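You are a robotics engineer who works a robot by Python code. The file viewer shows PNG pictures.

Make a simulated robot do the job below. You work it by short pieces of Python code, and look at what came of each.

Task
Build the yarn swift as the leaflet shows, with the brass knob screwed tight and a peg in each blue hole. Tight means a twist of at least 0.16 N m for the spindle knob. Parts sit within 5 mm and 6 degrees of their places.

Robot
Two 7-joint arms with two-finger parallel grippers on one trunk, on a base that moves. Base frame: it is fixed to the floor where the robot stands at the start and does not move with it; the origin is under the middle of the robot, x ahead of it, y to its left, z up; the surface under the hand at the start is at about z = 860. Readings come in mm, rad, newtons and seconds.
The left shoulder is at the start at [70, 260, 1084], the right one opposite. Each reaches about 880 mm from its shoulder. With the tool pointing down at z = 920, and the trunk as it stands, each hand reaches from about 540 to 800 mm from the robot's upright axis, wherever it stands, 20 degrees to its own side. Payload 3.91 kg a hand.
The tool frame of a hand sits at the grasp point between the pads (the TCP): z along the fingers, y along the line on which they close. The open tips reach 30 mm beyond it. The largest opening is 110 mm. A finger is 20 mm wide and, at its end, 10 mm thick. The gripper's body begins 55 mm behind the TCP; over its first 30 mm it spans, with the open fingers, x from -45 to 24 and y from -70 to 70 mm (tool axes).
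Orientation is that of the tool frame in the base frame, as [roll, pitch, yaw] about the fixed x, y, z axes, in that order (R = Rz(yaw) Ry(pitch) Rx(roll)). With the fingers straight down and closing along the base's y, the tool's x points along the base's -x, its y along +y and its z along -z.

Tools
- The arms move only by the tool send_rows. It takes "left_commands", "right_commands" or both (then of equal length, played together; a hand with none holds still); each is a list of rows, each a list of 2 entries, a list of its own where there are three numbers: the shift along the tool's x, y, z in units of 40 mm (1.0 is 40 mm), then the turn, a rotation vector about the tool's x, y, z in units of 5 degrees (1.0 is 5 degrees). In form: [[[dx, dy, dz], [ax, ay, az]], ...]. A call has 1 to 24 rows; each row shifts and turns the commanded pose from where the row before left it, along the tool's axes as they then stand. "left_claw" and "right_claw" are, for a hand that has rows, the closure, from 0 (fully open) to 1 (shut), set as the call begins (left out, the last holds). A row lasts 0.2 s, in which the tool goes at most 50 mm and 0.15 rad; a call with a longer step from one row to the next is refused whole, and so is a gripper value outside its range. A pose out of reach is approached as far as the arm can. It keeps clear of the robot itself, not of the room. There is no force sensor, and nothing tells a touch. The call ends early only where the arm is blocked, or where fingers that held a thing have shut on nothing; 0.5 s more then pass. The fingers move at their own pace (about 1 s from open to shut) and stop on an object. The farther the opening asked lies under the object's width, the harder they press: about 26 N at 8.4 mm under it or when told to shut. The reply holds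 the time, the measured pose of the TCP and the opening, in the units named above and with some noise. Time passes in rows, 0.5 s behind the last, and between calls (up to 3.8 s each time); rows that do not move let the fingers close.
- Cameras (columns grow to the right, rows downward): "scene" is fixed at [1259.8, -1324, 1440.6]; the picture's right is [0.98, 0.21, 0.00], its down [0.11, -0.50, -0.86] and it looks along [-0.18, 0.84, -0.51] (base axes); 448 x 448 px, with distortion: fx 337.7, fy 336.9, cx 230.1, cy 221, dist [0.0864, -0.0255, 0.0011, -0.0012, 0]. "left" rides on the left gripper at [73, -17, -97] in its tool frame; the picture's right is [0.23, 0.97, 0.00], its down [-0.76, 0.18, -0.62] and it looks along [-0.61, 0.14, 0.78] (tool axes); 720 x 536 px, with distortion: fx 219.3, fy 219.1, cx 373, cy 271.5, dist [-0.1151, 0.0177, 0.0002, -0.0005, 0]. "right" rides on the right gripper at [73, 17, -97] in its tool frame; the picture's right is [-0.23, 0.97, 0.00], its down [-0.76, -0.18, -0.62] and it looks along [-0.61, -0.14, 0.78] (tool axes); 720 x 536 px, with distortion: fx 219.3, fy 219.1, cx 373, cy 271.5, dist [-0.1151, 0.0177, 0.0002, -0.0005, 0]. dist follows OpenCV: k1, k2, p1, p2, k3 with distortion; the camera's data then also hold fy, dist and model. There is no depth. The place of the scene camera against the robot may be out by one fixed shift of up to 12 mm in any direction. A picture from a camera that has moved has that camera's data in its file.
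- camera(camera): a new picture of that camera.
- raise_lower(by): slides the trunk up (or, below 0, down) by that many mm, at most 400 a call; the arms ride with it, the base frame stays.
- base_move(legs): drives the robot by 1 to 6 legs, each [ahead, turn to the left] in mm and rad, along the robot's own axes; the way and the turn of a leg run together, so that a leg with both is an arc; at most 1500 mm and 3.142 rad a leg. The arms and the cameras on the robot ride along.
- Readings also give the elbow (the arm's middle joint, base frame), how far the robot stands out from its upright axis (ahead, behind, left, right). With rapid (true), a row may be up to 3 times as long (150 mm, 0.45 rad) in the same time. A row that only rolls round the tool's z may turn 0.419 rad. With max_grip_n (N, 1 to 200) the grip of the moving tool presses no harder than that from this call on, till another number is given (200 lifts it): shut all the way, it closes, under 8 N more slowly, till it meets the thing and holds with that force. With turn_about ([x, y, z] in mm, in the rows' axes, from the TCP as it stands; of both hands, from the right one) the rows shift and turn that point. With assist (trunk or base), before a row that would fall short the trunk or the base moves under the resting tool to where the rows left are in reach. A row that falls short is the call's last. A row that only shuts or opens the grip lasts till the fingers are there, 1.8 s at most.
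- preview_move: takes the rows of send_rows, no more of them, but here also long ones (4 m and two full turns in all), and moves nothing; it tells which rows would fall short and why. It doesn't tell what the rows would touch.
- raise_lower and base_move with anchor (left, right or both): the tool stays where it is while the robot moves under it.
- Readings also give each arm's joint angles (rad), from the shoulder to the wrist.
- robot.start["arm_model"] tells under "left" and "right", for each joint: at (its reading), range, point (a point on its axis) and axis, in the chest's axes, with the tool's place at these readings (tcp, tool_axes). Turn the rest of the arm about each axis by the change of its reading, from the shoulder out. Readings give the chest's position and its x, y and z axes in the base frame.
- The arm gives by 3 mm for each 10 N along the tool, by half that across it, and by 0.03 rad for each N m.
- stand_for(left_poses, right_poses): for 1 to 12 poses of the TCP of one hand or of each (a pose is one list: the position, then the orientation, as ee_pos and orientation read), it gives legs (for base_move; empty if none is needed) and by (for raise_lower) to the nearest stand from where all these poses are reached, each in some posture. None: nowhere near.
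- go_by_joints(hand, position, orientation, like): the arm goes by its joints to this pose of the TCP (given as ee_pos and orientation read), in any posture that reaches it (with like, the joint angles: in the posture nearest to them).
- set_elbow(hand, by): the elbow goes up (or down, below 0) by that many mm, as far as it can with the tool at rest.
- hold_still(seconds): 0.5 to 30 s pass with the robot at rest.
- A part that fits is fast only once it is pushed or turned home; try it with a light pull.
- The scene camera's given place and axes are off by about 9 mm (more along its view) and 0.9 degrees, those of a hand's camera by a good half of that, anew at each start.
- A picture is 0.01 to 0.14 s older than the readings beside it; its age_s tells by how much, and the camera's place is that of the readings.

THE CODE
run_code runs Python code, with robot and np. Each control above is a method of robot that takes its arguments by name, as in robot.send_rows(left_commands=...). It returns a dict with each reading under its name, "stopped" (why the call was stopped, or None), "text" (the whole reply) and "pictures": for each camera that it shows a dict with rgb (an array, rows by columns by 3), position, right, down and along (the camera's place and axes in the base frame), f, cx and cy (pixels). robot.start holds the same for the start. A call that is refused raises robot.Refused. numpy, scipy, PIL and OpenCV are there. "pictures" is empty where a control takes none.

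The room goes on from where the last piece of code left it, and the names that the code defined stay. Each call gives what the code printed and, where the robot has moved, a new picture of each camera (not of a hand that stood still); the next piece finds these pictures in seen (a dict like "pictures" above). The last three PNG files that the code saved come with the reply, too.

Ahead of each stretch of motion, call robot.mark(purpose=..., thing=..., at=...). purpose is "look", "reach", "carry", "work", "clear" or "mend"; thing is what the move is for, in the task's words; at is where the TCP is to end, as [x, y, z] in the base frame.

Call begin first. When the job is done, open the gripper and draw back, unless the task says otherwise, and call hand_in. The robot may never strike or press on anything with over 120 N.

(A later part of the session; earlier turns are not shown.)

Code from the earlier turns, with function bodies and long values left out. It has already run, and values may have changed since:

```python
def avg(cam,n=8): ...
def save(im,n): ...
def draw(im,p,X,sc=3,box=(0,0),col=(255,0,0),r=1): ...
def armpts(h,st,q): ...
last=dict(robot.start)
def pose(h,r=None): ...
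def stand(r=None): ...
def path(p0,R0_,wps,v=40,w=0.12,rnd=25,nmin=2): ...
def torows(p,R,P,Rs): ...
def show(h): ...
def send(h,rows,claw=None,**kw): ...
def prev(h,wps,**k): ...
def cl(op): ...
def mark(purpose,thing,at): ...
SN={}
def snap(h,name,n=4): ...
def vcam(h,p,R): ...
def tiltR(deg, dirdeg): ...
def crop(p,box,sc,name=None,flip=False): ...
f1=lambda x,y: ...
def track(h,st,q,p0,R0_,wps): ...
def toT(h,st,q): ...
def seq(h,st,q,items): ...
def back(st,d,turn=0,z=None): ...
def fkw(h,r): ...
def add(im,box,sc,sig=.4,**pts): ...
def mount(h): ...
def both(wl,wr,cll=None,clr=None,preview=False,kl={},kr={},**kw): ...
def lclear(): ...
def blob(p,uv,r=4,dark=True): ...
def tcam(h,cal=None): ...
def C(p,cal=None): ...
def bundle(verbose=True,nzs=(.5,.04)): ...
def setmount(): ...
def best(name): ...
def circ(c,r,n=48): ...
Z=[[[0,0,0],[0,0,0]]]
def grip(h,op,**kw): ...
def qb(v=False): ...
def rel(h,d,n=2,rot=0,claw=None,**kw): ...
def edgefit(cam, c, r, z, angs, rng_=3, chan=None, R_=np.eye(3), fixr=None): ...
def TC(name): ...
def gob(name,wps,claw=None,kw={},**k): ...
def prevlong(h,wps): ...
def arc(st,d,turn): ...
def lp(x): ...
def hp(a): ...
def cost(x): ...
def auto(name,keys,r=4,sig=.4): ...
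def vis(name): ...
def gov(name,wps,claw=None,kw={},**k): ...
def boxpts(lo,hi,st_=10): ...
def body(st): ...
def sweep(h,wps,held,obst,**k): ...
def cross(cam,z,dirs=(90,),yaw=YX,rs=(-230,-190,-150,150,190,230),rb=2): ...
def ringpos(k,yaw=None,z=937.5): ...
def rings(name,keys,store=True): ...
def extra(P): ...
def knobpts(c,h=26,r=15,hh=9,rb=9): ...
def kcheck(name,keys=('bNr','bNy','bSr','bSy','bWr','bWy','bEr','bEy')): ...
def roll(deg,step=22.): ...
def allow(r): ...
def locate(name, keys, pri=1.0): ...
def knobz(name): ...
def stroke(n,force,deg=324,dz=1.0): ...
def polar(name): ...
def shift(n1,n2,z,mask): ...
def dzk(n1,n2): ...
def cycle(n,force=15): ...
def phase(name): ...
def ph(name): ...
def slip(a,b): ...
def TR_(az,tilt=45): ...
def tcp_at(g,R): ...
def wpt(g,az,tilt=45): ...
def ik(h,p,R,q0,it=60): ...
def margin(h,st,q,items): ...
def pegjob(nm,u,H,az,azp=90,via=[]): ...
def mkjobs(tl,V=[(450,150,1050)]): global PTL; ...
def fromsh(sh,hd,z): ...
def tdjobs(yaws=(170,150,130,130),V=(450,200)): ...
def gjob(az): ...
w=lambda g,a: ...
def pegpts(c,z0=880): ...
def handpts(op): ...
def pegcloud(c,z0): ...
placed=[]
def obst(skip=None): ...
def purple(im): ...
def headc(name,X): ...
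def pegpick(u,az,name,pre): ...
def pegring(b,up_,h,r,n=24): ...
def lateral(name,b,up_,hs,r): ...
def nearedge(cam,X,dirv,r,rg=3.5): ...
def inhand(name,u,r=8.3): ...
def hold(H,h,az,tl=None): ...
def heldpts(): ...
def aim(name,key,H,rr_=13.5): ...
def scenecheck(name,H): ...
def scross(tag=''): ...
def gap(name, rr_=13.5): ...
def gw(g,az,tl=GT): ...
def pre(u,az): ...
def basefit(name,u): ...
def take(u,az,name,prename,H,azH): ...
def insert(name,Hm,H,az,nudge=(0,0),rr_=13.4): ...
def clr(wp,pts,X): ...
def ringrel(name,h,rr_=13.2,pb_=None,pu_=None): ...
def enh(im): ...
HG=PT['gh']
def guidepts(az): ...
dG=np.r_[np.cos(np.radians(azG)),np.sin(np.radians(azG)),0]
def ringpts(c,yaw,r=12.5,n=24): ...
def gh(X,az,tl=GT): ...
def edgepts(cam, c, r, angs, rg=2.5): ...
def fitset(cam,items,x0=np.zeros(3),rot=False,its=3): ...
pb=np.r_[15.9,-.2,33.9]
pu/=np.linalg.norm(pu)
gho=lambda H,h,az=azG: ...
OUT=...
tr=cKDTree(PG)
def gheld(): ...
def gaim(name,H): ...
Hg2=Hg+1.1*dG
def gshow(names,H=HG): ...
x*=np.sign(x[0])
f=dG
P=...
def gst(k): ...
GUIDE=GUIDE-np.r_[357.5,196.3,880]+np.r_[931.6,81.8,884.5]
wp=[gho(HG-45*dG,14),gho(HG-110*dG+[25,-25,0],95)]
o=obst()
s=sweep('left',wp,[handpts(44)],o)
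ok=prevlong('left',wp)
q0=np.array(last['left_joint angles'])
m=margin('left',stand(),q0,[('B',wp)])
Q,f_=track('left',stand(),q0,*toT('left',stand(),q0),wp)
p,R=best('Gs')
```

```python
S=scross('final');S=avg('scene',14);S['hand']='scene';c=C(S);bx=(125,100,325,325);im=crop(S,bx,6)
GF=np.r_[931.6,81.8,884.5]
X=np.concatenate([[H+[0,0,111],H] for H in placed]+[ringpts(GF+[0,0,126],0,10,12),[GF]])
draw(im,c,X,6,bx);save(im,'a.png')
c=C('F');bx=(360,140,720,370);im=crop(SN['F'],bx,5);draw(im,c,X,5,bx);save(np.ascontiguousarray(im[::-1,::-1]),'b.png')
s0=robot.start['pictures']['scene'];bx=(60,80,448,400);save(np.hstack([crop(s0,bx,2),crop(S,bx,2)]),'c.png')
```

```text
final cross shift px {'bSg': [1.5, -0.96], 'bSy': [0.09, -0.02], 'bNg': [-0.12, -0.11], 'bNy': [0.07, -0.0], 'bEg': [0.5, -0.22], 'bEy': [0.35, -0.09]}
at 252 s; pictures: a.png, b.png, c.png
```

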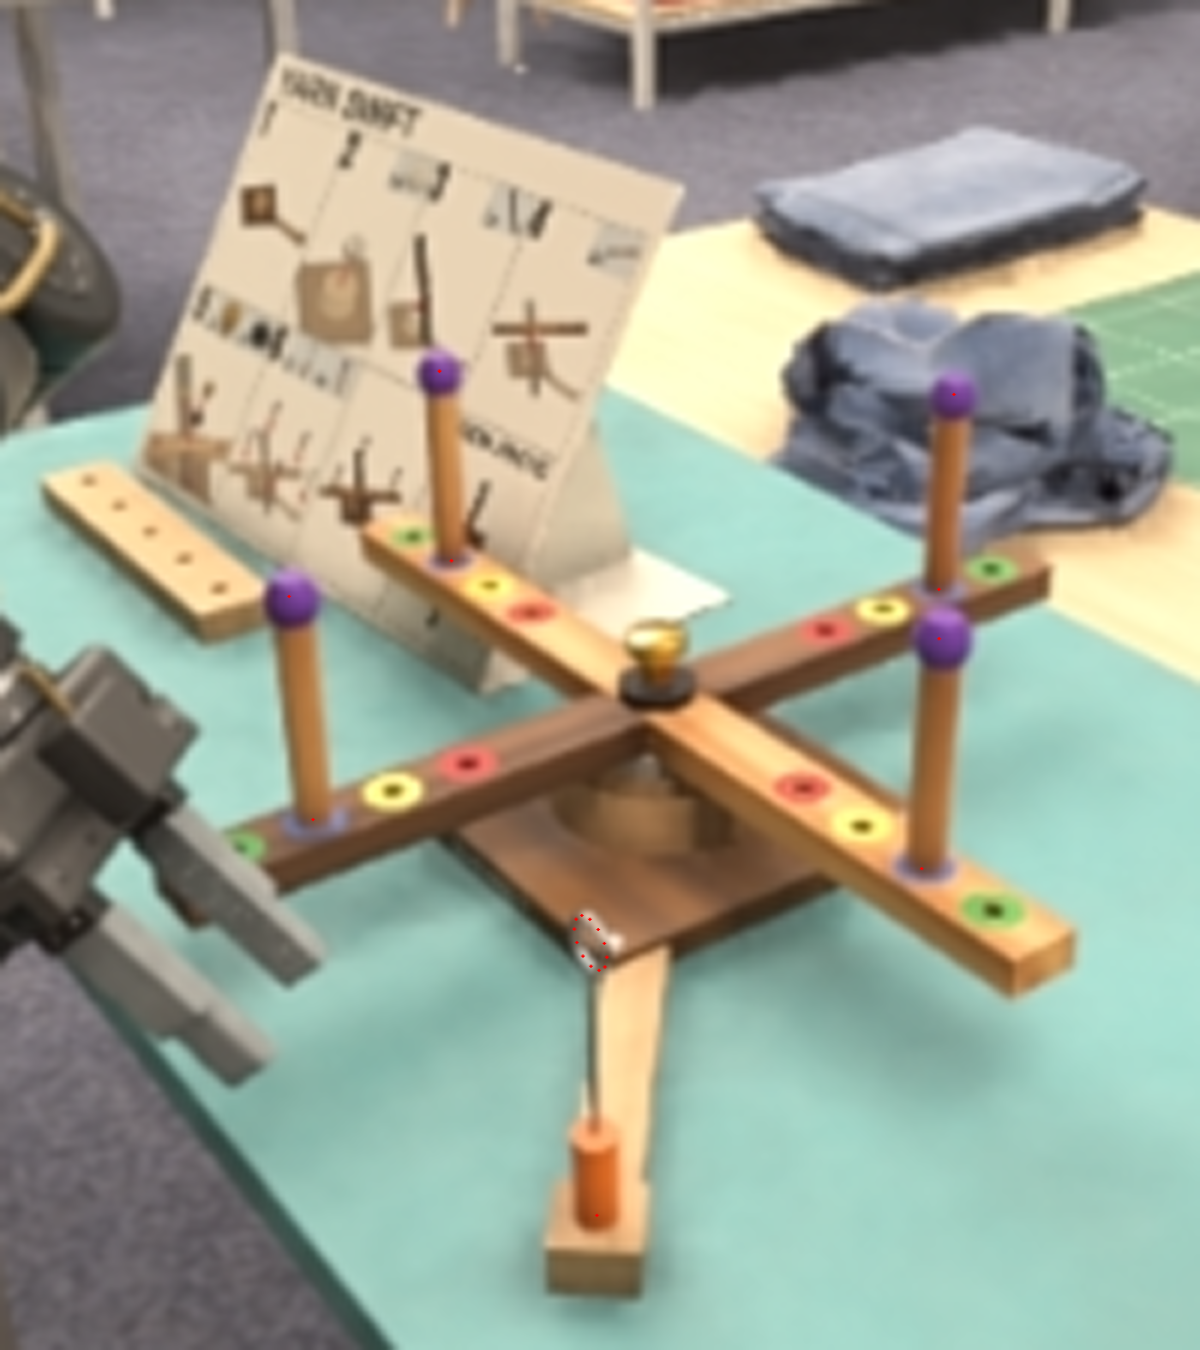

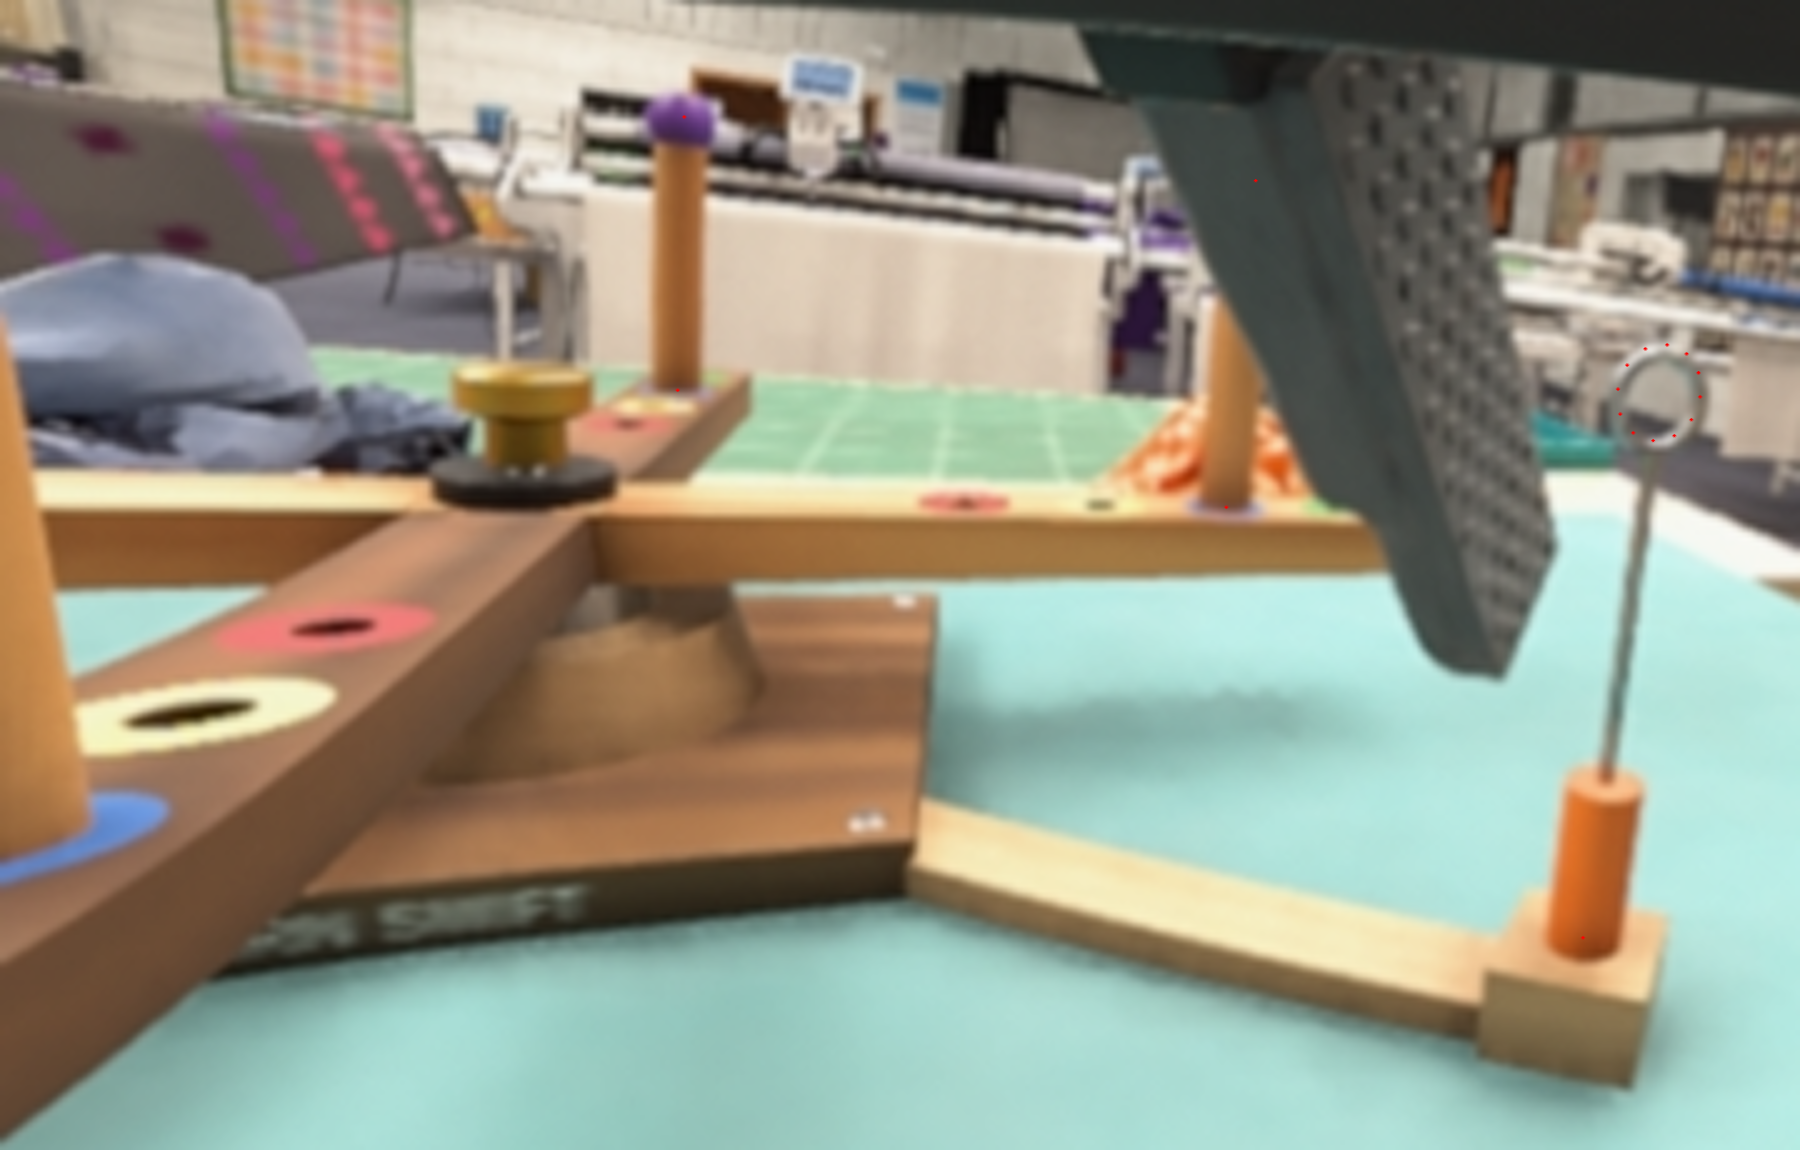

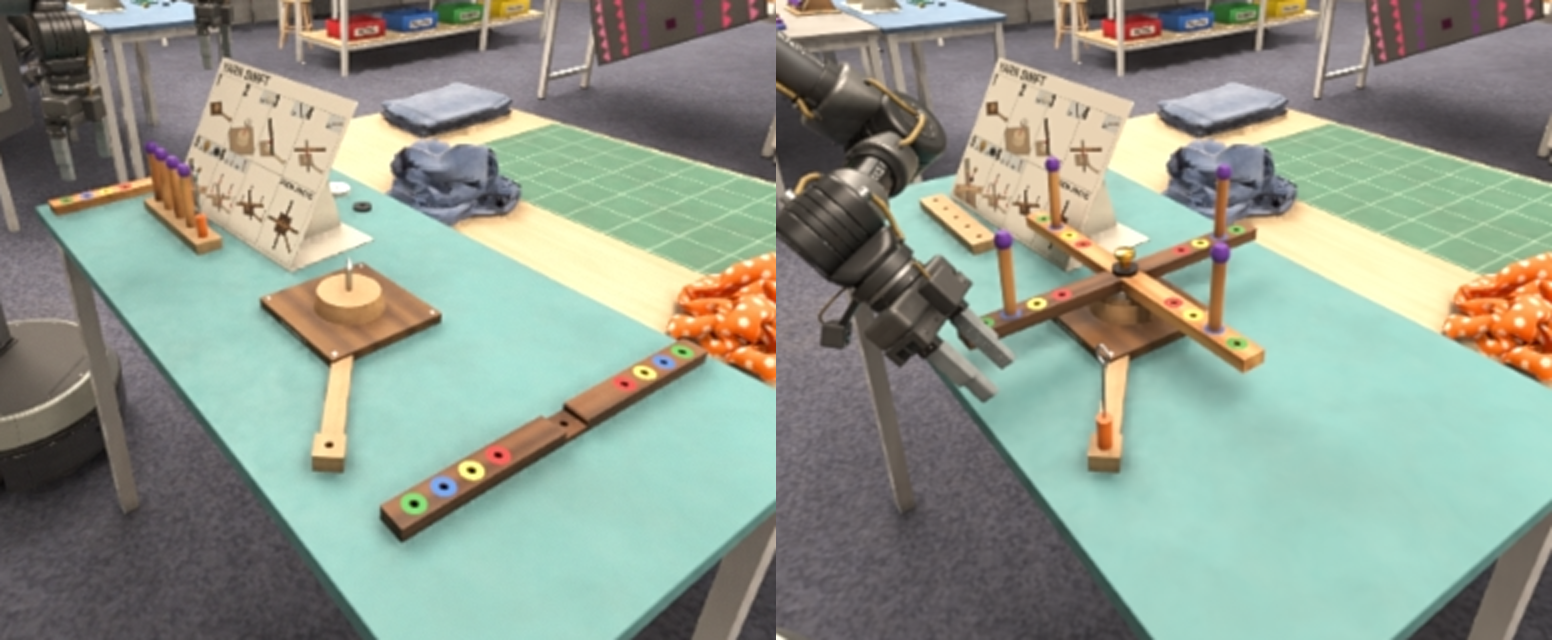

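Request:
hand_in()

```text
Handed in.
```

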